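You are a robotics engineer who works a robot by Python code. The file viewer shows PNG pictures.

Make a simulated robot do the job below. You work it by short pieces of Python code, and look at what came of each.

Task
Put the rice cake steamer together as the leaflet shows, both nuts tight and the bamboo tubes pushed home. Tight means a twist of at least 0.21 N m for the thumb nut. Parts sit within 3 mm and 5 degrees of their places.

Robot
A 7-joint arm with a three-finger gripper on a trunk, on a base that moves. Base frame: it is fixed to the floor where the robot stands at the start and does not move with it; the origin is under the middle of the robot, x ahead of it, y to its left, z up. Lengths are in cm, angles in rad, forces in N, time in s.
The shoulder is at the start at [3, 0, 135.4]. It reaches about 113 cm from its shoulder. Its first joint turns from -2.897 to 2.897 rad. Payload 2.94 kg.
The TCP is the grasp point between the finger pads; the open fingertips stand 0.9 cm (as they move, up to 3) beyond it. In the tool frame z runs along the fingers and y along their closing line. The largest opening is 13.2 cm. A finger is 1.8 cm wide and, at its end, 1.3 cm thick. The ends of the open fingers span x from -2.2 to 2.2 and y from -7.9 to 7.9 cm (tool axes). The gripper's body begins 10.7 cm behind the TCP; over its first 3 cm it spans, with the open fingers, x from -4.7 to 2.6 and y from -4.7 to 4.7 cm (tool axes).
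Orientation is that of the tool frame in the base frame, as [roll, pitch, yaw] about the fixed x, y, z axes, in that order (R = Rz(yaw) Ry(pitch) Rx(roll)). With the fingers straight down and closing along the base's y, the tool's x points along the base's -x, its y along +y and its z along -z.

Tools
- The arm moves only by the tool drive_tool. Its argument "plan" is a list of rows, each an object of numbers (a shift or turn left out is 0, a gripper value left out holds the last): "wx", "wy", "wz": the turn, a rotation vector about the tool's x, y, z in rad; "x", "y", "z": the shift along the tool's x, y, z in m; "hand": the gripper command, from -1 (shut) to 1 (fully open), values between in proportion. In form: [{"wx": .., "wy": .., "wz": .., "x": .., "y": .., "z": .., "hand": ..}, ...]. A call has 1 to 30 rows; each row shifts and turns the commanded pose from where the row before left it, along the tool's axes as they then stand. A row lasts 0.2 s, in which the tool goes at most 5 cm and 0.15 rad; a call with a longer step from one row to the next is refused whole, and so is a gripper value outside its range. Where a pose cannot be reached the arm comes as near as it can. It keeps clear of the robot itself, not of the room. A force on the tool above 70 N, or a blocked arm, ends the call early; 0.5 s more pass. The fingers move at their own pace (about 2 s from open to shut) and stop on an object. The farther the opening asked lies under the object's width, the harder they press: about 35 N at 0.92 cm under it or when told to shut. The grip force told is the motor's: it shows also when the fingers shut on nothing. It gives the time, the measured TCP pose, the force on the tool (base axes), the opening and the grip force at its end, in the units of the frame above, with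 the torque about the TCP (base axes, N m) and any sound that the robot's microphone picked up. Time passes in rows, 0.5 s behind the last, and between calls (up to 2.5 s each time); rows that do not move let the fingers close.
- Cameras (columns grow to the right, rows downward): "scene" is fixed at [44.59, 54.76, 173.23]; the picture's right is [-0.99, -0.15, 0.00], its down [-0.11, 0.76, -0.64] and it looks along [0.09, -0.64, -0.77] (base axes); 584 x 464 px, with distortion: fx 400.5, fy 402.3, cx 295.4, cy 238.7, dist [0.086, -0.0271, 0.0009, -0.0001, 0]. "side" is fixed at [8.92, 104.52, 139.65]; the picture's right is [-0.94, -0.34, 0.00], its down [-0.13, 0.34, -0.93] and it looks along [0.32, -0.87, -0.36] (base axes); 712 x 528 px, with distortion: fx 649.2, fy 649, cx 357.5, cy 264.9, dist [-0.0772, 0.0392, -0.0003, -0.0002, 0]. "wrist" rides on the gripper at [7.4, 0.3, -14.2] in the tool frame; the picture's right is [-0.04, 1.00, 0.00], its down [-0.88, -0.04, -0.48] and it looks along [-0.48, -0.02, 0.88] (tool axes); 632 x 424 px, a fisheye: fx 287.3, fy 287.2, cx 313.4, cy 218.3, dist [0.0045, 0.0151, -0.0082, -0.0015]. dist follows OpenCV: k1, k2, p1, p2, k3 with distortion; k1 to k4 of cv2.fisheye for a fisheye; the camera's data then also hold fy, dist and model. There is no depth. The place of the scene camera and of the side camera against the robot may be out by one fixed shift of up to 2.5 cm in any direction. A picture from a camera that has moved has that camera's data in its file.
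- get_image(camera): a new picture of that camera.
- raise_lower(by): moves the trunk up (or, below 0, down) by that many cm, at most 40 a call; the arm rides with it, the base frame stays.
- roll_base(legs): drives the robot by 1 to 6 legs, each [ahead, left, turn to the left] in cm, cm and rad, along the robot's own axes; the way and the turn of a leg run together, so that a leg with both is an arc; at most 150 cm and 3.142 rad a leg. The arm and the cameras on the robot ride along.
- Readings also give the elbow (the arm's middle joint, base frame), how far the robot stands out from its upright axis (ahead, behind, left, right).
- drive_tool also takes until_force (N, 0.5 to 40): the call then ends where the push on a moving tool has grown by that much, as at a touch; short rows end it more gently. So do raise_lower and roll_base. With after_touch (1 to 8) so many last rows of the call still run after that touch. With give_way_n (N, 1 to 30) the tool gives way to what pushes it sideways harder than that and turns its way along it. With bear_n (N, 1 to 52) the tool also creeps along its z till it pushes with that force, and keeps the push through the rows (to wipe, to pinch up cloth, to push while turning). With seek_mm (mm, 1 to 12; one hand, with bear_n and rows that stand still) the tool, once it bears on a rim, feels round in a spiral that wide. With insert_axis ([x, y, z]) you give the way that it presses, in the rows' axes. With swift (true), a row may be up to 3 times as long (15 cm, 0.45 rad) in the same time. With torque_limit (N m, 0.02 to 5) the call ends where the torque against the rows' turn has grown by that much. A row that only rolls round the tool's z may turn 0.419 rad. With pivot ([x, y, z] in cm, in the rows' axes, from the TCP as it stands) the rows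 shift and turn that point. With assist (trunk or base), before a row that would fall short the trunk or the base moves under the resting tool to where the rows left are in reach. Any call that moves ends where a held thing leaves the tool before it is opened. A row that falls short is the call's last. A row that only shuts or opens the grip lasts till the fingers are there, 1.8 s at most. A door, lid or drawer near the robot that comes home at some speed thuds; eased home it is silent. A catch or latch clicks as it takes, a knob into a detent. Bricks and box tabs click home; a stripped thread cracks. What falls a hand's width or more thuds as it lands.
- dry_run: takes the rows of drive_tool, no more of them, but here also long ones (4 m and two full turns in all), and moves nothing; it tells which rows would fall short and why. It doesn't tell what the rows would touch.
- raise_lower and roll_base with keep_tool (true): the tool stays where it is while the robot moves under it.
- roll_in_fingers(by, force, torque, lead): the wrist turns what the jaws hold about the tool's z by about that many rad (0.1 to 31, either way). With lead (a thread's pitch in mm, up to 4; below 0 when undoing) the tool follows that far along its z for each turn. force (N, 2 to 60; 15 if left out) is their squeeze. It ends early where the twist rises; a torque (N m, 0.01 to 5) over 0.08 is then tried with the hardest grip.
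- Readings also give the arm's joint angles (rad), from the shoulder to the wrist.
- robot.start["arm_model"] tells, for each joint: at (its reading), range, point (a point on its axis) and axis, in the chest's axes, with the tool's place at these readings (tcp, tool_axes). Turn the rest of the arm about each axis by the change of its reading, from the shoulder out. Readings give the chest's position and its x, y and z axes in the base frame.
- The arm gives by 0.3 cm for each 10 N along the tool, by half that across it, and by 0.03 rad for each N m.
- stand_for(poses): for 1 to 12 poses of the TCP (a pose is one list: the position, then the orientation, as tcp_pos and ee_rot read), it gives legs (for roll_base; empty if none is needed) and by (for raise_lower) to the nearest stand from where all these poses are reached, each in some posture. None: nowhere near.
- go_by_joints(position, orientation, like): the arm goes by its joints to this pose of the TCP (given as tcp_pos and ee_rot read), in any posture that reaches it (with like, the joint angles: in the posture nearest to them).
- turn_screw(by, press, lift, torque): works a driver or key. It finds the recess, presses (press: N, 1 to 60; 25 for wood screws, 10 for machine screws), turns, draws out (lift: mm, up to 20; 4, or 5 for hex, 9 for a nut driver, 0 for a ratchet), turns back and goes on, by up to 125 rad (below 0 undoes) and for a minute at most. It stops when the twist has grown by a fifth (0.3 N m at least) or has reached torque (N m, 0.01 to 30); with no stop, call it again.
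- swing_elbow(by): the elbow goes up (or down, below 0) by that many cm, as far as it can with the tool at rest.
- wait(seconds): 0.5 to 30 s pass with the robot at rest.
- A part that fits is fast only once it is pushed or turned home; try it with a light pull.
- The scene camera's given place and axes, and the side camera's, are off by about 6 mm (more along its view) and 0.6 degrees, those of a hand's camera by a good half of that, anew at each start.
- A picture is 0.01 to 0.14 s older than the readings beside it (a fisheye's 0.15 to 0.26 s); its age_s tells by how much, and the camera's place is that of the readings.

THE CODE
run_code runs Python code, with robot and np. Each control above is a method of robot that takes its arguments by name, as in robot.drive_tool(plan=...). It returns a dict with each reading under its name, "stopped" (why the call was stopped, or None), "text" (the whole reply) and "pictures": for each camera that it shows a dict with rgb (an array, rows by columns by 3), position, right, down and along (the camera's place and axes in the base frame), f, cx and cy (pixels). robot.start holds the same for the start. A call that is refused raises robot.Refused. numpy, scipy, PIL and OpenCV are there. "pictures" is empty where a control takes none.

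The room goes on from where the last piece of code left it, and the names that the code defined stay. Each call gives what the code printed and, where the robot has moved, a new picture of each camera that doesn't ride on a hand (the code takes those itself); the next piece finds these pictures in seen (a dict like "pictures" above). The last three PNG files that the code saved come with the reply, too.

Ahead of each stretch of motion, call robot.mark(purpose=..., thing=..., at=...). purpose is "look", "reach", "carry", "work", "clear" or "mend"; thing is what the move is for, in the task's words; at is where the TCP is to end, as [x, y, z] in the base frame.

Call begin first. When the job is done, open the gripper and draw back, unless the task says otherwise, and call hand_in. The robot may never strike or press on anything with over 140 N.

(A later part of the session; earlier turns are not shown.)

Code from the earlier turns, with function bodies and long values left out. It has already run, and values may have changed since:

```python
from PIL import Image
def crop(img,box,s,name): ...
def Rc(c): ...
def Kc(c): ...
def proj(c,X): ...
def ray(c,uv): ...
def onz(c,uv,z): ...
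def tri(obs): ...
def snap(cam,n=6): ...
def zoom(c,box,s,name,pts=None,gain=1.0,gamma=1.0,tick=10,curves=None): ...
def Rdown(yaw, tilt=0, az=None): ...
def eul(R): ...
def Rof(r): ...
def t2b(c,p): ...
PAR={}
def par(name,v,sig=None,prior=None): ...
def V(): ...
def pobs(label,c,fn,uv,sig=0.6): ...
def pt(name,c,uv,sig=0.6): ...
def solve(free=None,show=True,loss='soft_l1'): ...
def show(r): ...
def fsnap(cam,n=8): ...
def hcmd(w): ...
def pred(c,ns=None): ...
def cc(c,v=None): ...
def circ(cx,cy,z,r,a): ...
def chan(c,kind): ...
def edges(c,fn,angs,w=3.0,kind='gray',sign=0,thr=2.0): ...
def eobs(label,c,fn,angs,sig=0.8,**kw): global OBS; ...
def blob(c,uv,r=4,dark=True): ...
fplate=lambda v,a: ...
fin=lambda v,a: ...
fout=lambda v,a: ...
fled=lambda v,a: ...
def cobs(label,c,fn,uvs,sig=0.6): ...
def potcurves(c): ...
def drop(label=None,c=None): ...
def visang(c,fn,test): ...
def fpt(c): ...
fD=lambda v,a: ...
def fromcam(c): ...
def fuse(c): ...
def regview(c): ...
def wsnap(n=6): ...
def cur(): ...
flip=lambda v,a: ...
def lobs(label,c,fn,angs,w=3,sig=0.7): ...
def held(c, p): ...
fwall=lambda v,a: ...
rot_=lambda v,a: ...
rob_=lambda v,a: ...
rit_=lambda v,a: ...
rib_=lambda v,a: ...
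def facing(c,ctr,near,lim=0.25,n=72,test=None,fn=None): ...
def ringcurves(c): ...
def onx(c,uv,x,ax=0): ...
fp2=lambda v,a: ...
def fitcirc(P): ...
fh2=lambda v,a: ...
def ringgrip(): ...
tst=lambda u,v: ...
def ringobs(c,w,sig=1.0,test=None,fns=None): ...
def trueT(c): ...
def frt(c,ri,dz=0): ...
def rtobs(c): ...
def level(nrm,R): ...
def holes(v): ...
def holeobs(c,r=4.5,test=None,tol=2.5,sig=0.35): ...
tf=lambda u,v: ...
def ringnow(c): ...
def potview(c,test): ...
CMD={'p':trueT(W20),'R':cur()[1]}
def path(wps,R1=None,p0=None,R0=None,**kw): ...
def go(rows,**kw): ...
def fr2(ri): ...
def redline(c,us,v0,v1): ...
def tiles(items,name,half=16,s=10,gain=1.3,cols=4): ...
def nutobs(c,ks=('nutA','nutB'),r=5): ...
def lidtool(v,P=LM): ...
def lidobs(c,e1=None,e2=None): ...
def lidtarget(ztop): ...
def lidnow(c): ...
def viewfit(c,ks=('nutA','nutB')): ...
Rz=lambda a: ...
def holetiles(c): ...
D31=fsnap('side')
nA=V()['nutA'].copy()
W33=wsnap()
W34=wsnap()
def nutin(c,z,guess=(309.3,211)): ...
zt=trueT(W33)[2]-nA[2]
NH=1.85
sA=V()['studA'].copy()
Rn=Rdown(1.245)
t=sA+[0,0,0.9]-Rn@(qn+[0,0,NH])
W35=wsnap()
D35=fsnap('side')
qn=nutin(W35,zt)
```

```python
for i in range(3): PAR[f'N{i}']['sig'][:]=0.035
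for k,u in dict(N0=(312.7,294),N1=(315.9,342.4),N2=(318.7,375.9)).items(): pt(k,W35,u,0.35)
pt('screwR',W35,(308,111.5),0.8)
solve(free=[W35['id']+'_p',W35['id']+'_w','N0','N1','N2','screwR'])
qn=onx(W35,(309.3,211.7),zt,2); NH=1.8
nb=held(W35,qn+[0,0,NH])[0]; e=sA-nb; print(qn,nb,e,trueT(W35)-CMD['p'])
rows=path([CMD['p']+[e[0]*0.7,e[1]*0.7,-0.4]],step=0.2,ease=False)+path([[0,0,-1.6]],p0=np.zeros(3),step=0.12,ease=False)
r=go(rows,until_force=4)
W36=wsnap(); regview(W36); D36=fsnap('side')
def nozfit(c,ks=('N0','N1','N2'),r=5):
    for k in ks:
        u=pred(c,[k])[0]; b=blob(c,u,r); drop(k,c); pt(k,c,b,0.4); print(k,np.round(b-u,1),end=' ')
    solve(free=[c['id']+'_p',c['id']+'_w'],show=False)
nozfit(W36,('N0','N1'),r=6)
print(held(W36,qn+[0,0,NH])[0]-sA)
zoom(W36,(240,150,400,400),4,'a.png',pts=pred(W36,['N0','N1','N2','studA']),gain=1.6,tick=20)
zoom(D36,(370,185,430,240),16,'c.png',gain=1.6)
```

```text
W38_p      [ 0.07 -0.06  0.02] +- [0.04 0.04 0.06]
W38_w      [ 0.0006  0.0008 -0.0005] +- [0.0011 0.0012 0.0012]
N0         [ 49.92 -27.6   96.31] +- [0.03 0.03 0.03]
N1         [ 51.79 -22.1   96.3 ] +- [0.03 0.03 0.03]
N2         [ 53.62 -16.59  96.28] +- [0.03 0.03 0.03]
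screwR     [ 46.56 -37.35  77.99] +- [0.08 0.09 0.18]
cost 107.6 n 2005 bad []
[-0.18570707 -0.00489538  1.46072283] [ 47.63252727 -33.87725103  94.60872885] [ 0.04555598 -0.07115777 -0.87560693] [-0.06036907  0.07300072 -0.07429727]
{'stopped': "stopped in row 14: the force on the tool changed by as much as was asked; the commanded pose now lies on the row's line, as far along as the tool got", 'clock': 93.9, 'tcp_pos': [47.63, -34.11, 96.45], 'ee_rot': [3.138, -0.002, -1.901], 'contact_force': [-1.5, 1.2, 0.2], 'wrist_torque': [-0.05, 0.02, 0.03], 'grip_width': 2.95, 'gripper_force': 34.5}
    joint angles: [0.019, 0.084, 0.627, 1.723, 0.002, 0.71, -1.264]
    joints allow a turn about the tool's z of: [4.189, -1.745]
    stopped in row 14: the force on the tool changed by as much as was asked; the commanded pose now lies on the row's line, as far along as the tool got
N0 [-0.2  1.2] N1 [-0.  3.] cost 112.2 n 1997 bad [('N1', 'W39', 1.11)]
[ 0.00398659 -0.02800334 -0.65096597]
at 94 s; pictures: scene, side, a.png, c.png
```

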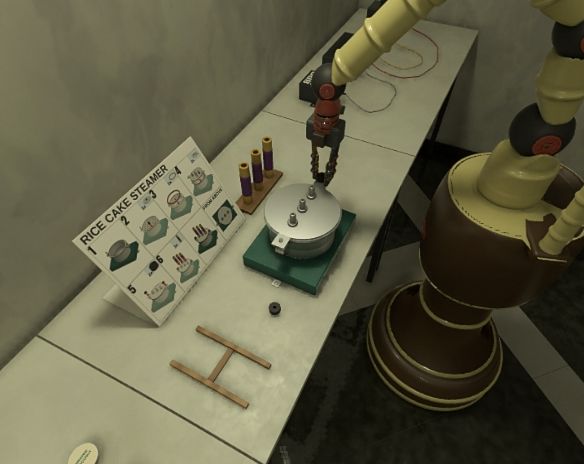

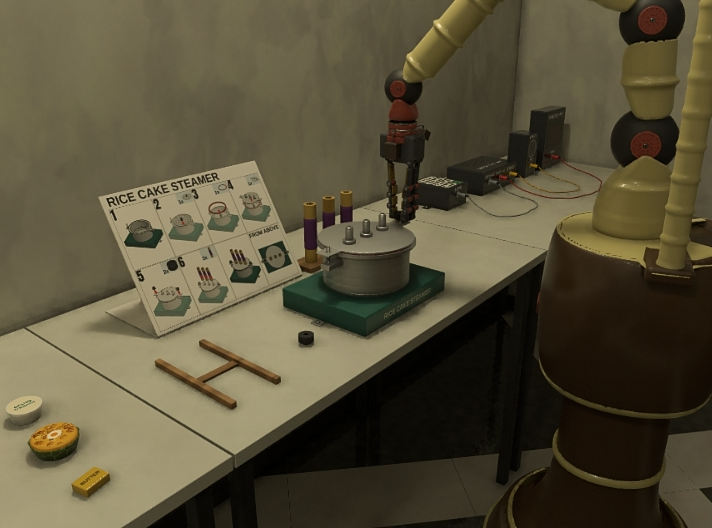

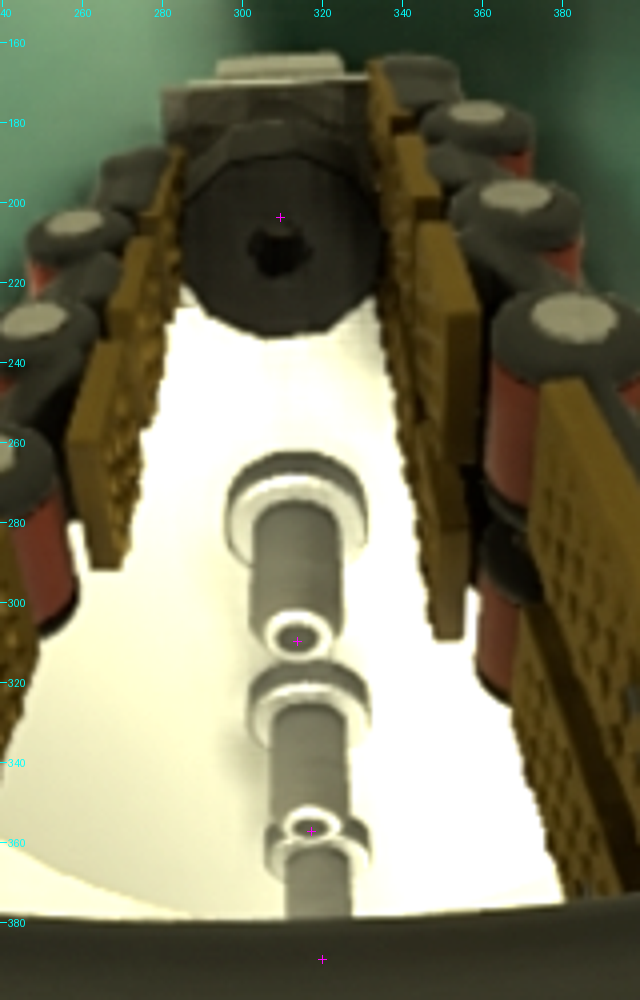

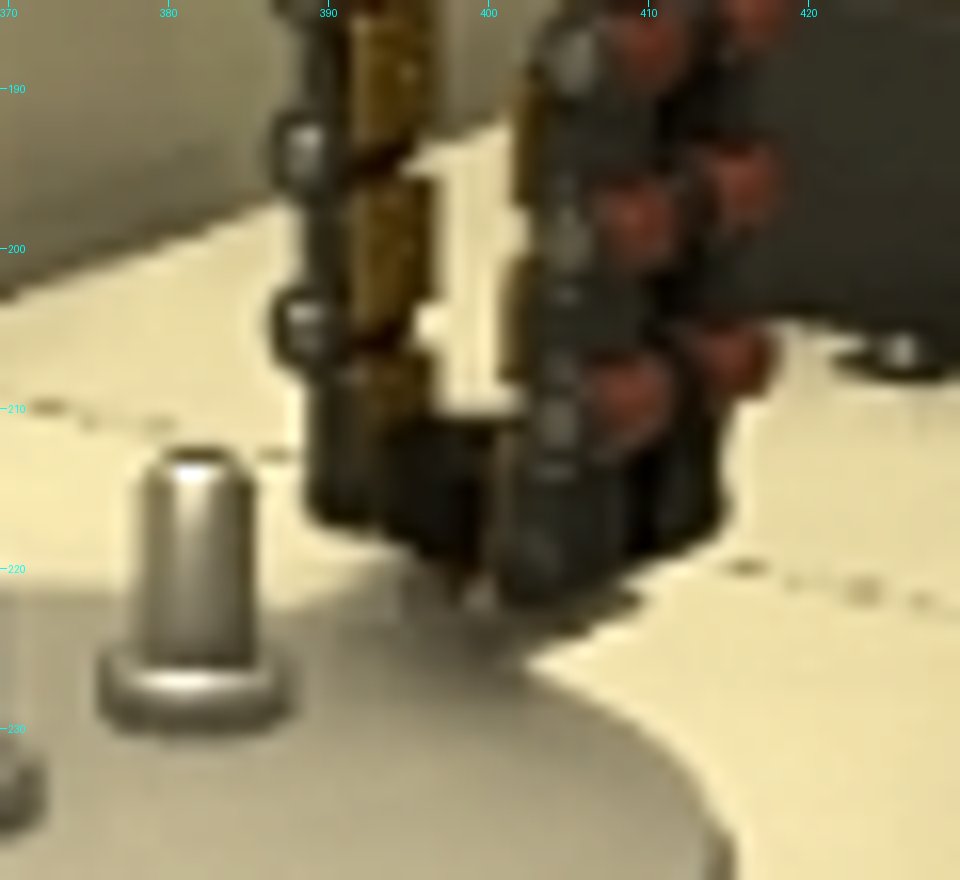

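```python
robot.mark(purpose='work',thing='thumb nut',at=[float(sA[0]),float(sA[1]),96.0])
piv=[float(qn[0]),float(qn[1]),0.0]
try:
    r=go([dict(wz=0.15)]+[dict(wz=0.3)]*12+[dict(wz=0.15)],bear_n=6,pivot=piv,torque_limit=0.3)
except robot.Refused as ex:
    print('refused',ex)
    r=go([dict(wz=0.14)]*28,bear_n=6,pivot=piv,torque_limit=0.3)
W37=wsnap(); regview(W37); D37=fsnap('side')
zoom(W37,(0,0,632,424),2,'a.png',pts=pred(W37,['N0','N1','N2','studA']),gain=1.3,tick=50)
zoom(D37,(370,185,430,240),16,'c.png',gain=1.6)
```

```text
{'stopped': None, 'clock': 97.1, 'tcp_pos': [47.79, -33.96, 96.41], 'ee_rot': [3.142, -0.005, 0.487], 'contact_force': [-4.5, 0.6, 4.8], 'wrist_torque': [0.01, -0.06, 0.03], 'grip_width': 2.95, 'gripper_force': 34.6}
    joint angles: [0.014, 0.093, 0.62, 1.723, 0.003, 0.703, 2.637]
    joints allow a turn about the tool's z of: [0.349, -5.585]
at 97 s; pictures: scene, side, a.png, c.png
```

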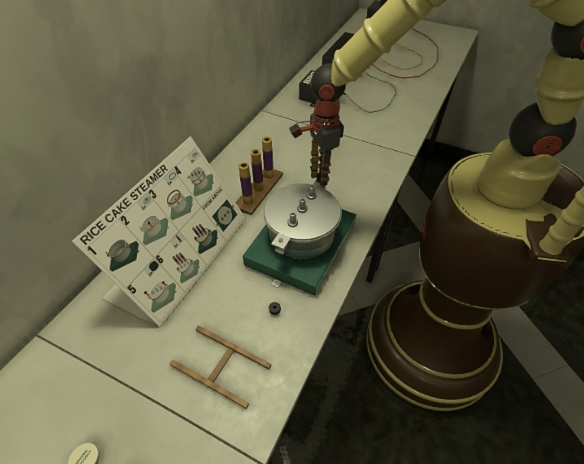

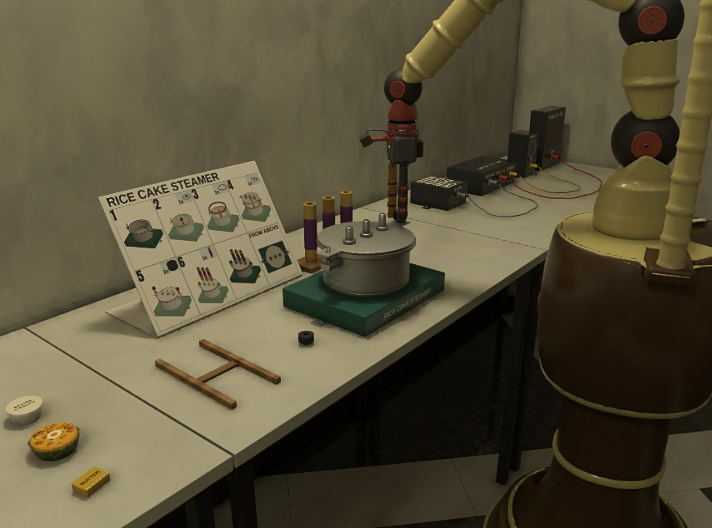

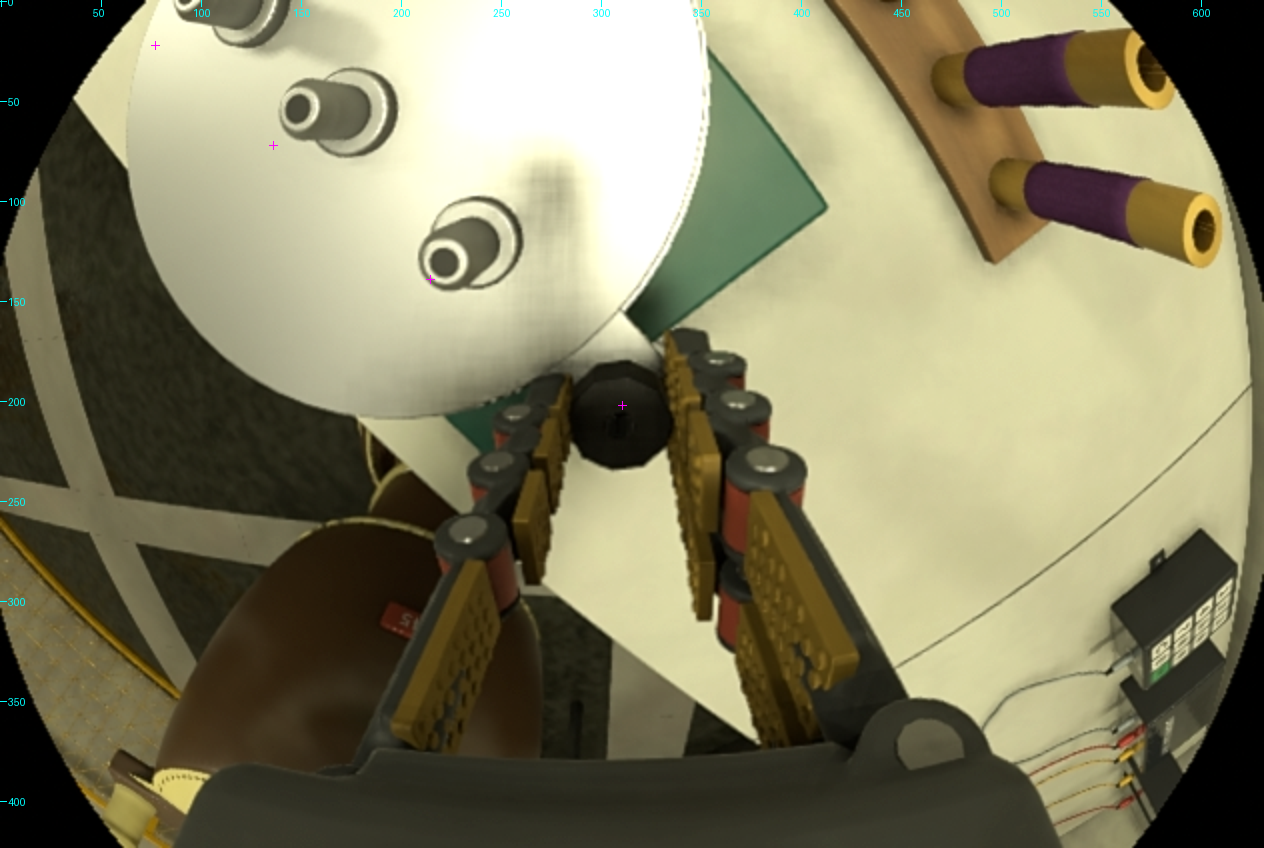

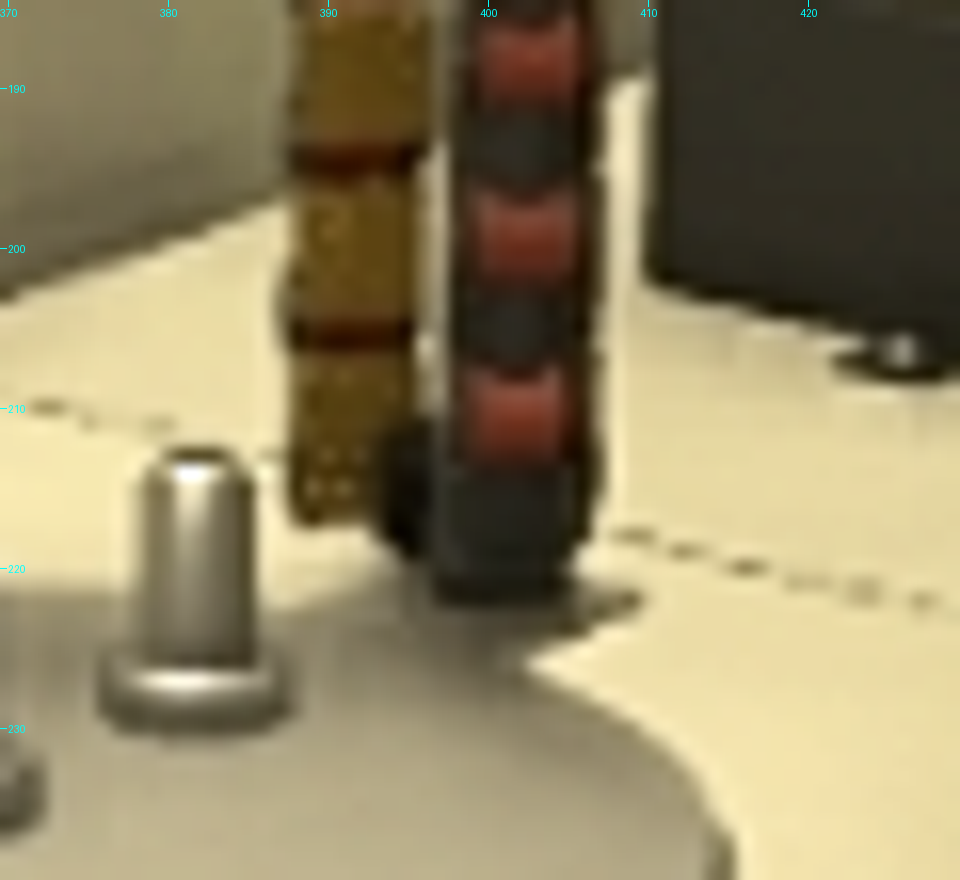

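```python
p,R=cur(); CMD['p']=p; CMD['R']=R
yaw0=eul(R)[2]-np.pi
rows=[dict(hand=hcmd(4.0))]+path([[sA[0],sA[1],96.42]],Rdown(yaw0+0.05),step=0.3,ease=False)+[dict(wz=-0.2)]+[dict(wz=-0.4)]*7+[dict(wz=-0.2),dict()]
r=go(rows)
W38=wsnap(); regview(W38)
zoom(W38,(200,100,480,380),4,'a.png',pts=np.r_[pred(W38,['N0','N1','N2','studA']),proj(cc(W38['h']),t2b(W38,[[0,0,1.46]]))],gain=1.8,tick=20)
print(onx(W38,blob(W38,(309,209),9),1.46,2))
```

```text
{'stopped': None, 'clock': 101.2, 'tcp_pos': [47.87, -33.99, 96.27], 'ee_rot': [3.14, -0.006, -2.544], 'contact_force': [0.2, 0.7, 0.8], 'wrist_torque': [-0.01, 0.03, 0.01], 'grip_width': 3.93, 'gripper_force': 0.1}
    joint angles: [0.016, 0.099, 0.616, 1.721, -0.002, 0.709, -0.614]
    joints allow a turn about the tool's z of: [3.491, -2.269]
   meas-cmd [ 0.19 -0.04 -0.15] [-0.0021  0.0059  0.0023]
[0.01351351 0.21565094 1.46      ]
at 101 s; pictures: scene, side, a.png
```

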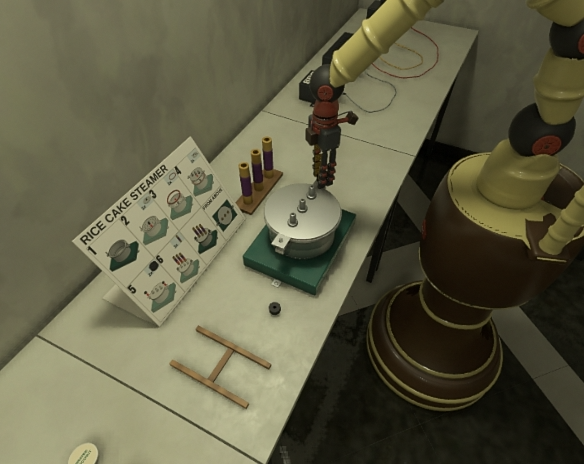

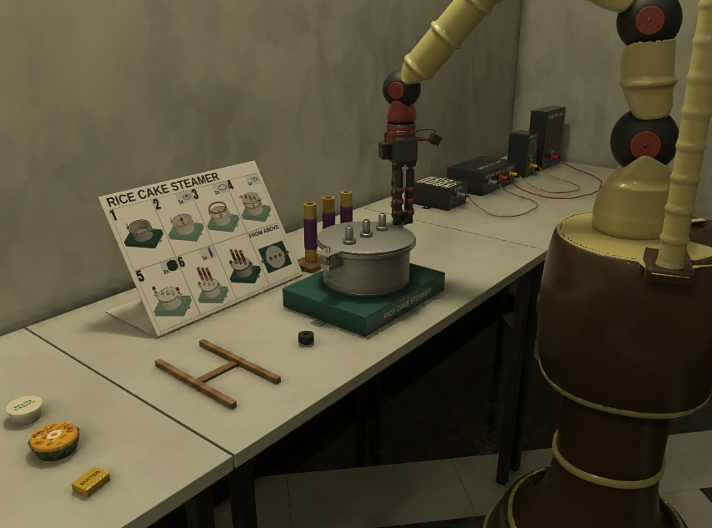

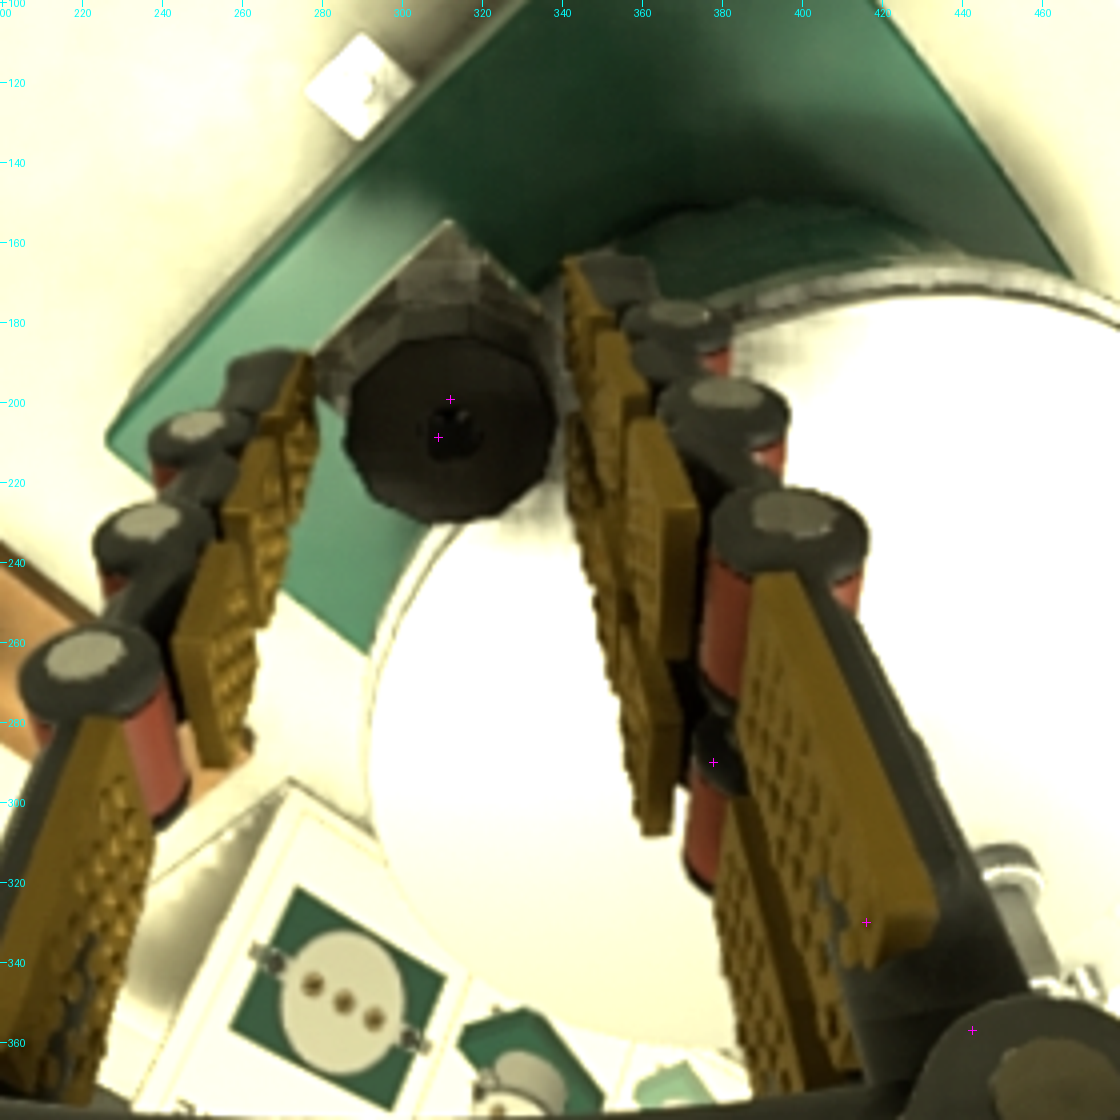

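```python
r=go([dict(x=0.0005,y=0.0016,z=-0.0015)])
r=show(robot.roll_in_fingers(by=31,force=15,torque=0.3,lead=1.25)); print(r['text'])
W39=wsnap(); regview(W39); D39=fsnap('side'); CMD['p'],CMD['R']=cur()
zoom(W39,(200,100,480,380),4,'a.png',pts=np.r_[pred(W39,['N0','N1','N2','studA']),proj(cc(W39['h']),t2b(W39,[[0,0,1.46]]))],gain=1.8,tick=20)
zoom(D39,(370,185,430,240),16,'c.png',gain=1.6)
```

```text
{'stopped': None, 'clock': 101.7, 'tcp_pos': [47.84, -33.87, 96.29], 'ee_rot': [3.14, -0.007, -2.548], 'contact_force': [-0.2, 1.2, -0.1], 'wrist_torque': [0.03, -0.02, 0.03], 'grip_width': 3.93, 'gripper_force': 0.1}
    joint angles: [0.014, 0.098, 0.616, 1.723, -0.002, 0.709, -0.606]
    joints allow a turn about the tool's z of: [3.491, -2.269]
   meas-cmd [ 0.29 -0.03 -0.28] [-0.0026  0.0067 -0.0017]
{'stopped': None, 'clock': 162.8, 'tcp_pos': [47.76, -33.9, 95.93], 'ee_rot': [3.138, -0.012, 0.588], 'contact_force': [0.2, -0.2, 1.4], 'wrist_torque': [0.03, 0.0, 0.0], 'grip_width': 4.42, 'gripper_force': 0.1}
    mean force: [0.72, -0.07, -0.34]
    joint angles: [0.016, 0.096, 0.607, 1.749, 0.007, 0.672, 2.532]
    fingers rolled: 18.85
    strokes: 7
clock: 162.8
tcp_pos: [47.76, -33.9, 95.93]
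ee_rot: [3.138, -0.012, 0.588]
contact_force: [0.2, -0.2, 1.4]
mean force: [0.72, -0.07, -0.34]
wrist_torque: [0.03, 0.0, 0.0]
grip_width: 4.42
gripper_force: 0.1
joint angles: [0.016, 0.096, 0.607, 1.749, 0.007, 0.672, 2.532]
elbow: [17.3, -33.39, 152.26]
trunk travel left (down, up): [-22.0, 32.0]
robot x, y, heading: [-5.4, -32.9, 0.003]
stands out: [61.6, 27.0, 27.5, 27.0]
chest position: [-4.88, -33.21, 115.53]
chest axes: [[1.0, 0.0002, -0.0041], [-0.0002, 1.0, -0.0008], [0.0041, 0.0008, 1.0]]
fingers rolled: 18.85
strokes: 7
at 163 s; pictures: scene, side, a.png, c.png
```

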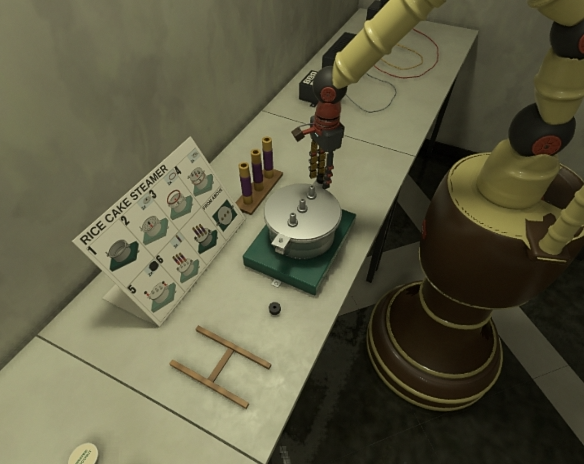

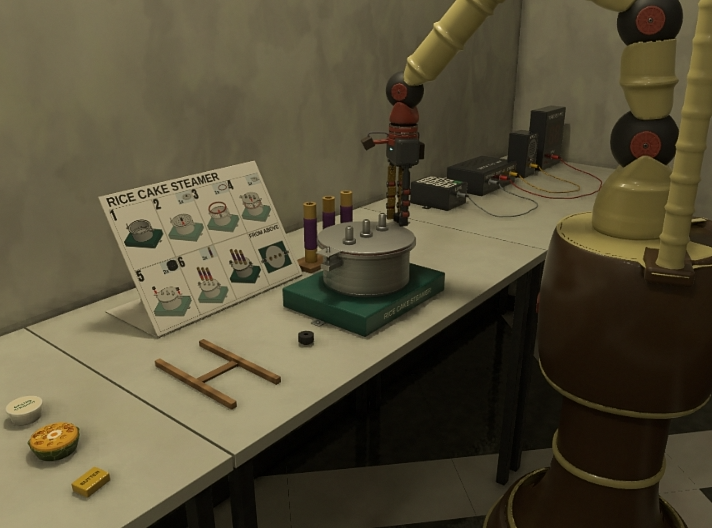

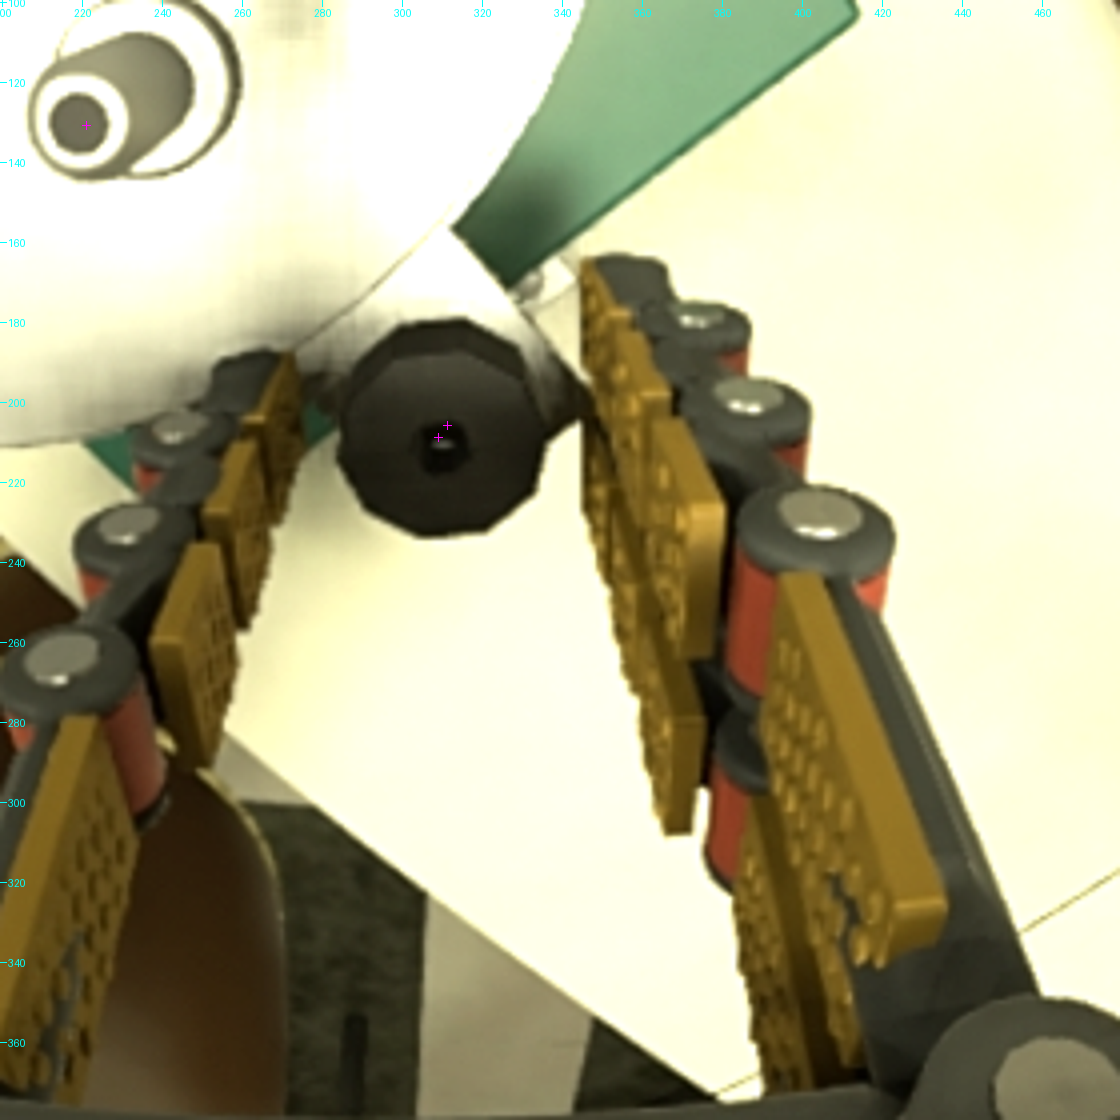

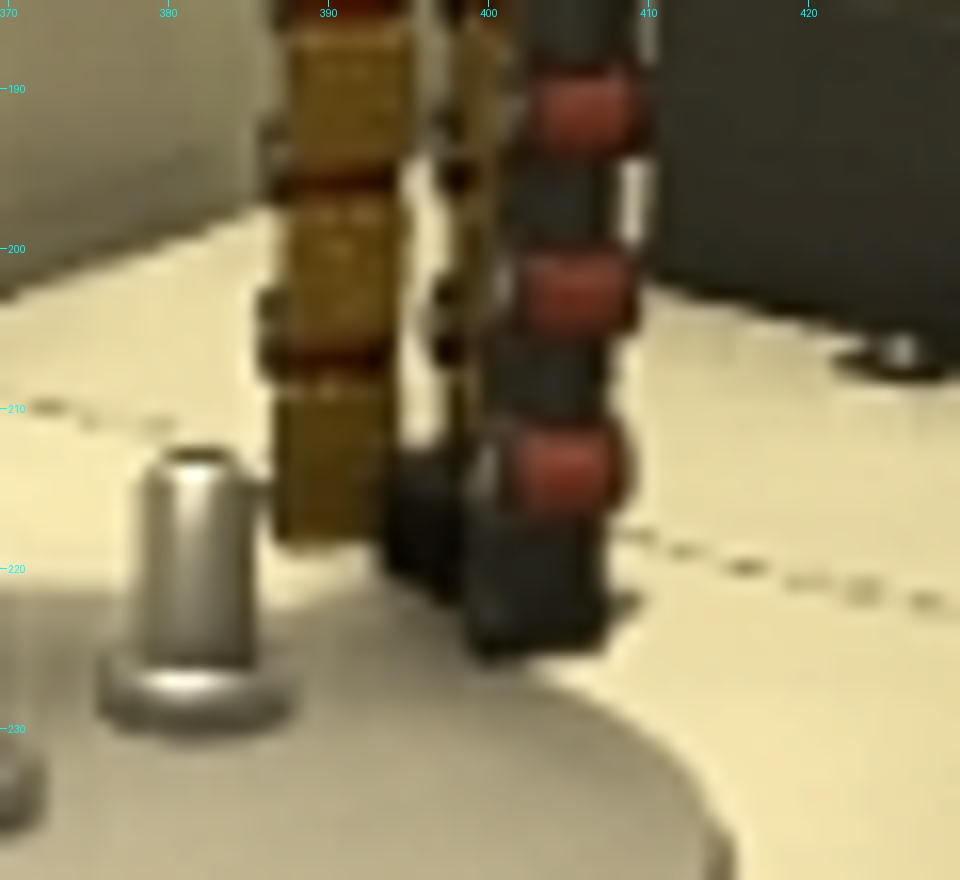

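```python
print(onx(W39,(310.3,211.3),1.46,2),trueT(W39))
yaw0=eul(CMD['R'])[2]-np.pi
rows=path([[sA[0],sA[1]-0.02,96.08]],Rdown(yaw0+0.05),step=0.3,ease=False)+[dict(wz=-0.25)]+[dict(wz=-0.4)]*7+[dict(wz=-0.2),dict()]
r=go(rows)
r=show(robot.roll_in_fingers(by=12,force=15,torque=0.3,lead=1.25))
W40=wsnap(); regview(W40); D40=fsnap('side'); CMD['p'],CMD['R']=cur()
zoom(W40,(200,100,480,380),4,'a.png',pts=np.r_[pred(W40,['N0','N1','N2','studA']),proj(cc(W40['h']),t2b(W40,[[0,0,1.46]]))],gain=1.8,tick=20)
zoom(D40,(310,185,430,275),10,'c.png',gain=1.6)
```

```text
[-0.16185587  0.05555418  1.46      ] [ 47.67157556 -33.79367002  95.82350322]
{'stopped': None, 'clock': 165.4, 'tcp_pos': [47.67, -33.99, 96.09], 'ee_rot': [3.141, -0.002, -2.393], 'contact_force': [0.0, 0.7, 0.4], 'wrist_torque': [0.01, -0.04, 0.04], 'grip_width': 4.42, 'gripper_force': 0.0}
    joint angles: [0.017, 0.103, 0.602, 1.74, 0.0, 0.693, -0.764]
    joints allow a turn about the tool's z of: [3.665, -2.094]
   meas-cmd [-0.01 -0.02  0.01] [-0.0009  0.0019  0.0029]
{'stopped': 'the twist at the wrist rose to the torque asked for', 'clock': 200.8, 'tcp_pos': [47.69, -34.05, 95.92], 'ee_rot': [3.137, -0.011, -2.741], 'contact_force': [-0.7, -0.1, -0.4], 'wrist_torque': [0.01, 0.02, -0.01], 'grip_width': 4.42, 'gripper_force': 0.0}
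    mean force: [-0.48, -0.16, -0.84]
    joint angles: [0.017, 0.11, 0.602, 1.733, 0.002, 0.705, -0.419]
    fingers rolled: 7.61
    strokes: 5
    stopped: the twist at the wrist rose to the torque asked for
at 201 s; pictures: scene, side, a.png, c.png
```

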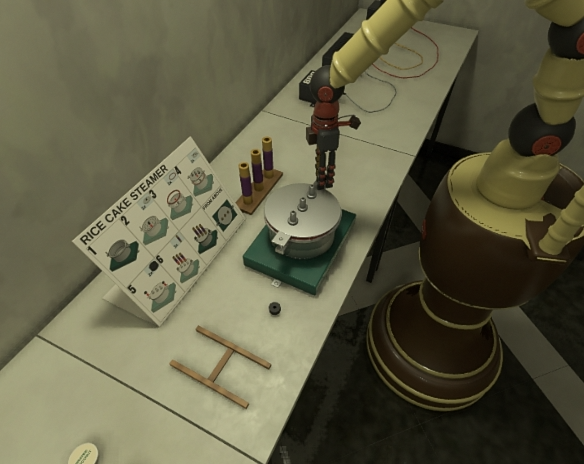

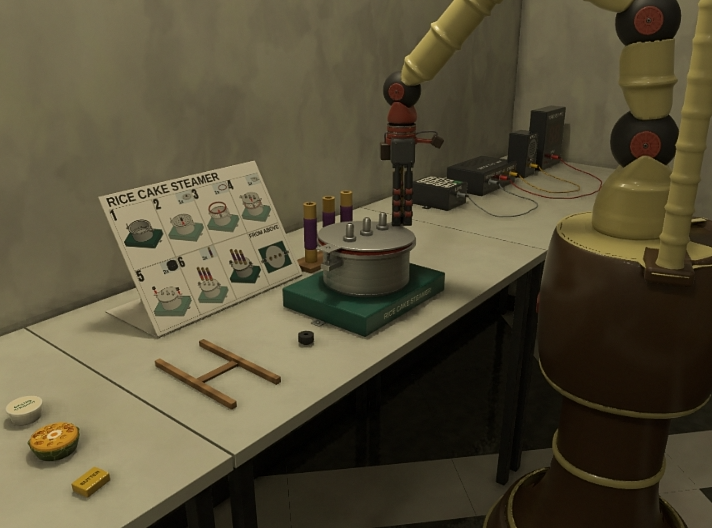

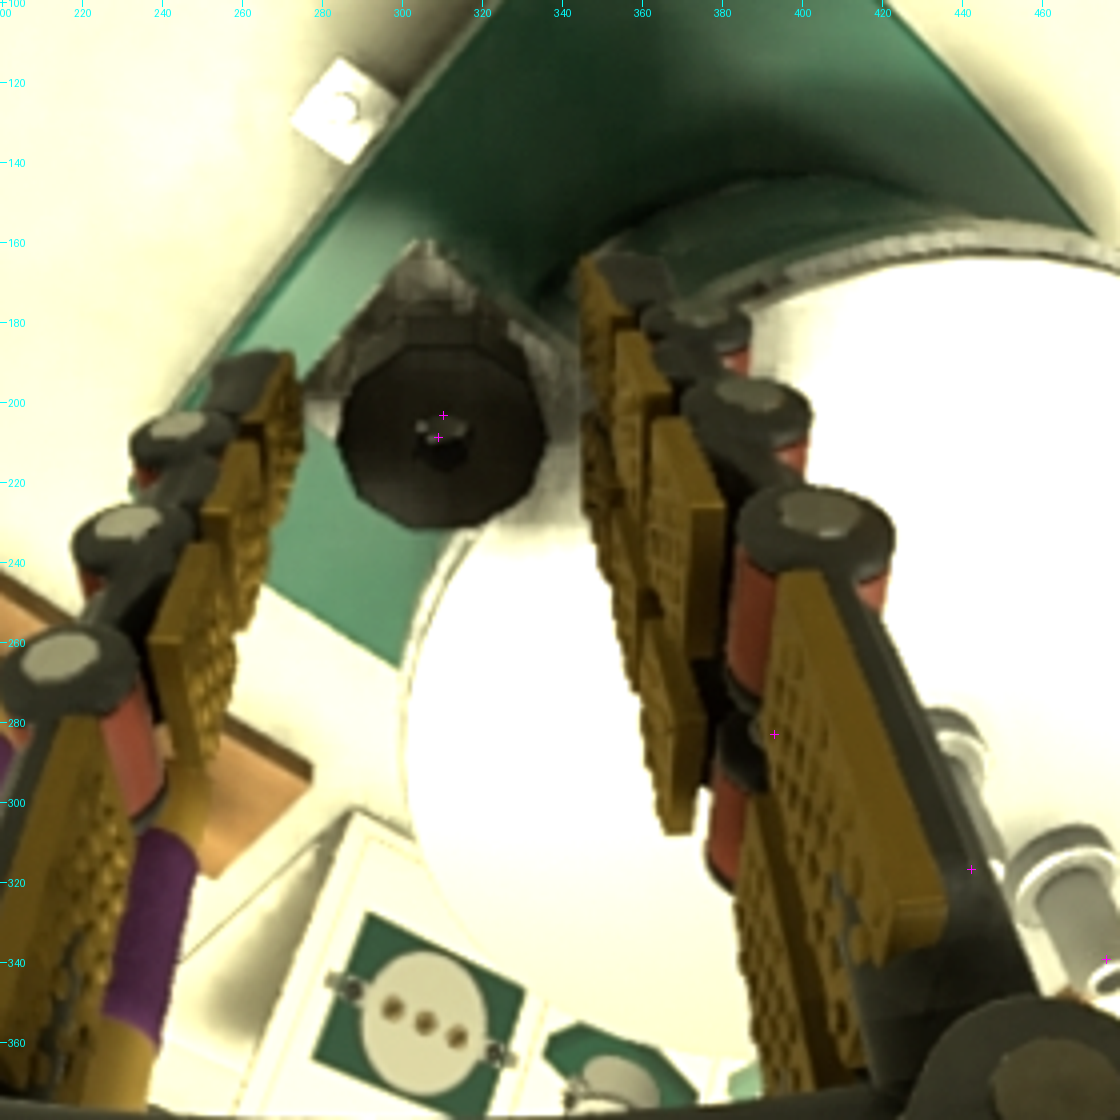

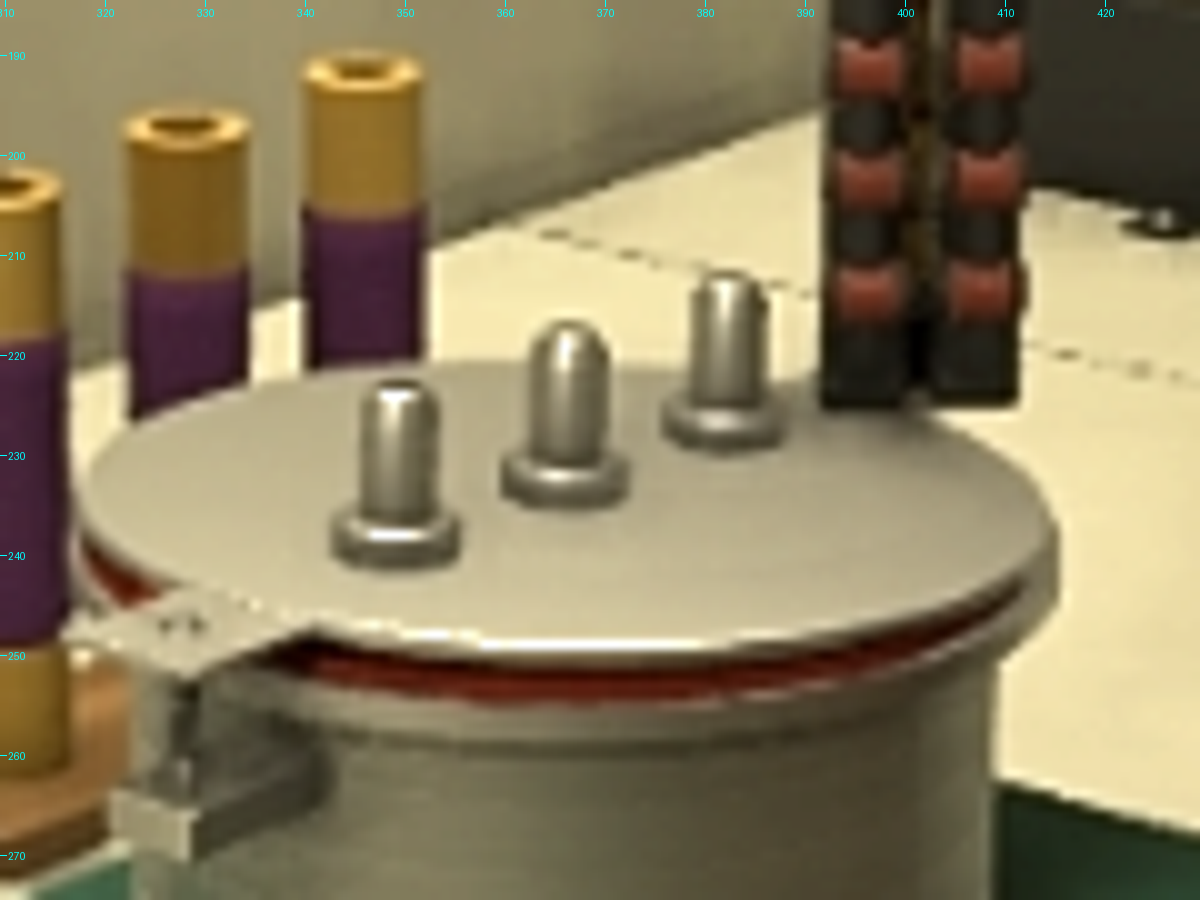

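```python
robot.mark(purpose='mend',thing='thumb nut',at=[float(sA[0]),float(sA[1]),95.95])
yaw0=eul(CMD['R'])[2]-np.pi
r=go(path([[sA[0],sA[1],95.97]],Rdown(yaw0),step=0.3,ease=False)+[dict(hand=-1.0),dict()])
r=go([dict(wz=-0.05,z=-0.00001),dict(wz=-0.1,z=-0.00002)]+[dict(wz=-0.14,z=-0.00003)]*16+[dict()])
D41=fsnap('side')
def strip(Ds,name,box=(308,205,420,272),s=6):
    ims=[]
    for D in Ds: zoom(D,box,s,name,gain=1.6); ims.append(np.array(Image.open(name)))
    h=len(ims)//2; Image.fromarray(np.concatenate([np.concatenate(ims[i:i+2],1) for i in range(0,len(ims),2)],0)).save(name)
strip([D31,D39,D40,D41],'a.png')
```

```text
{'stopped': None, 'clock': 202.3, 'tcp_pos': [47.53, -33.95, 95.86], 'ee_rot': [-3.142, -0.002, -2.74], 'contact_force': [0.7, -2.2, 0.9], 'wrist_torque': [0.03, -0.04, 0.02], 'grip_width': 2.96, 'gripper_force': 35.3}
    mean force: [0.97, -1.39, 1.21]
    joint angles: [0.016, 0.101, 0.606, 1.742, 0.002, 0.691, -0.419]
    joints allow a turn about the tool's z of: [3.316, -2.443]
   meas-cmd [-0.15 -0.   -0.11] [-0.0004  0.002   0.0013]
{'stopped': None, 'clock': 206.3, 'tcp_pos': [47.87, -33.97, 95.98], 'ee_rot': [3.138, -0.002, -0.357], 'contact_force': [3.6, -0.7, 3.7], 'wrist_torque': [0.01, 0.03, -0.08], 'grip_width': 2.96, 'gripper_force': 35.2}
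    joint angles: [0.016, 0.101, 0.606, 1.738, -0.002, 0.691, -2.8]
    joints allow a turn about the tool's z of: [5.76, -0.175]
   meas-cmd [ 0.19 -0.02 -0.04] [-0.0041 -0.0006 -0.0057]
at 206 s; pictures: scene, side, a.png
```

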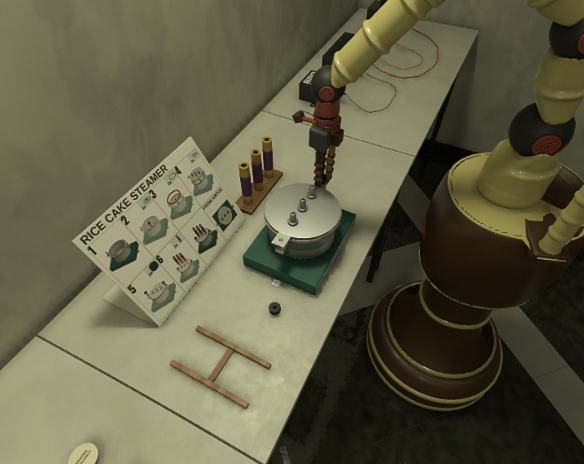

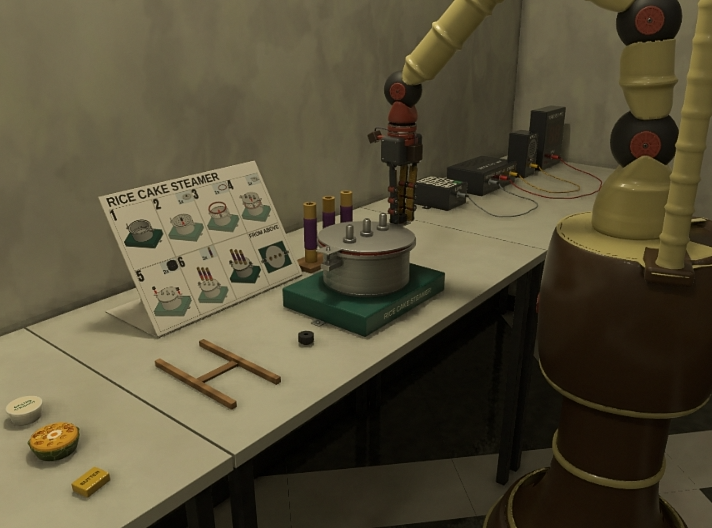

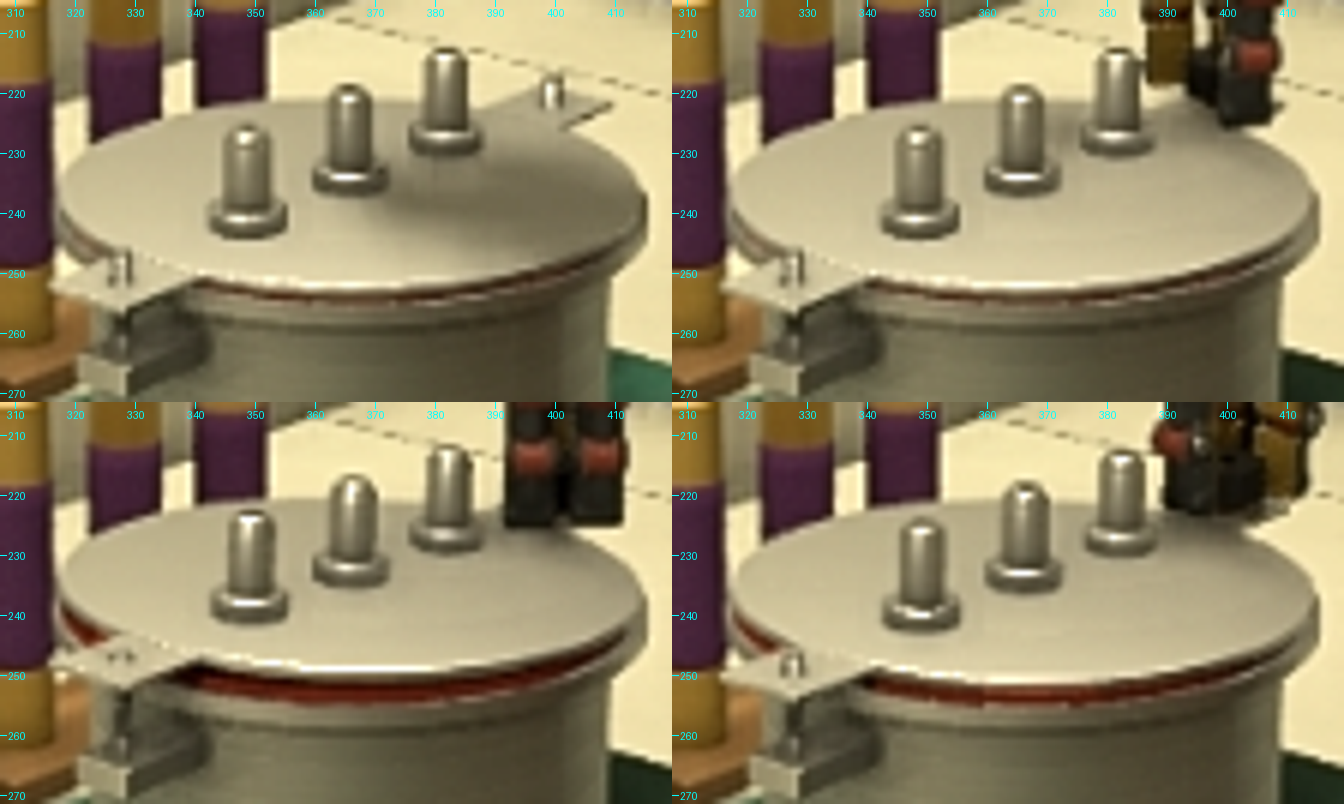

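```python
r=go([dict(hand=hcmd(4.2))]+[dict(wz=0.2)]+[dict(wz=0.4)]*6+[dict(wz=0.2,z=-0.0005),dict(hand=-1.0)]+[dict(wz=-0.12,z=-0.00002)]+[dict(wz=-0.3,z=-0.00006)]*8+[dict(wz=-0.13),dict()])
D42=fsnap('side'); strip([D31,D39,D41,D42],'a.png')
```

```text
{'stopped': None, 'clock': 212.9, 'tcp_pos': [47.73, -33.9, 95.98], 'ee_rot': [-3.136, 0.001, -0.504], 'contact_force': [2.5, 1.2, 1.0], 'wrist_torque': [0.03, 0.0, -0.06], 'grip_width': 3.04, 'gripper_force': 35.1}
    joint angles: [0.017, 0.098, 0.607, 1.742, 0.009, 0.688, -2.66]
    joints allow a turn about the tool's z of: [5.585, -0.349]
   meas-cmd [ 0.05  0.05 -0.14] [ 0.0054 -0.0018 -0.0027]
at 213 s; pictures: scene, side, a.png
```

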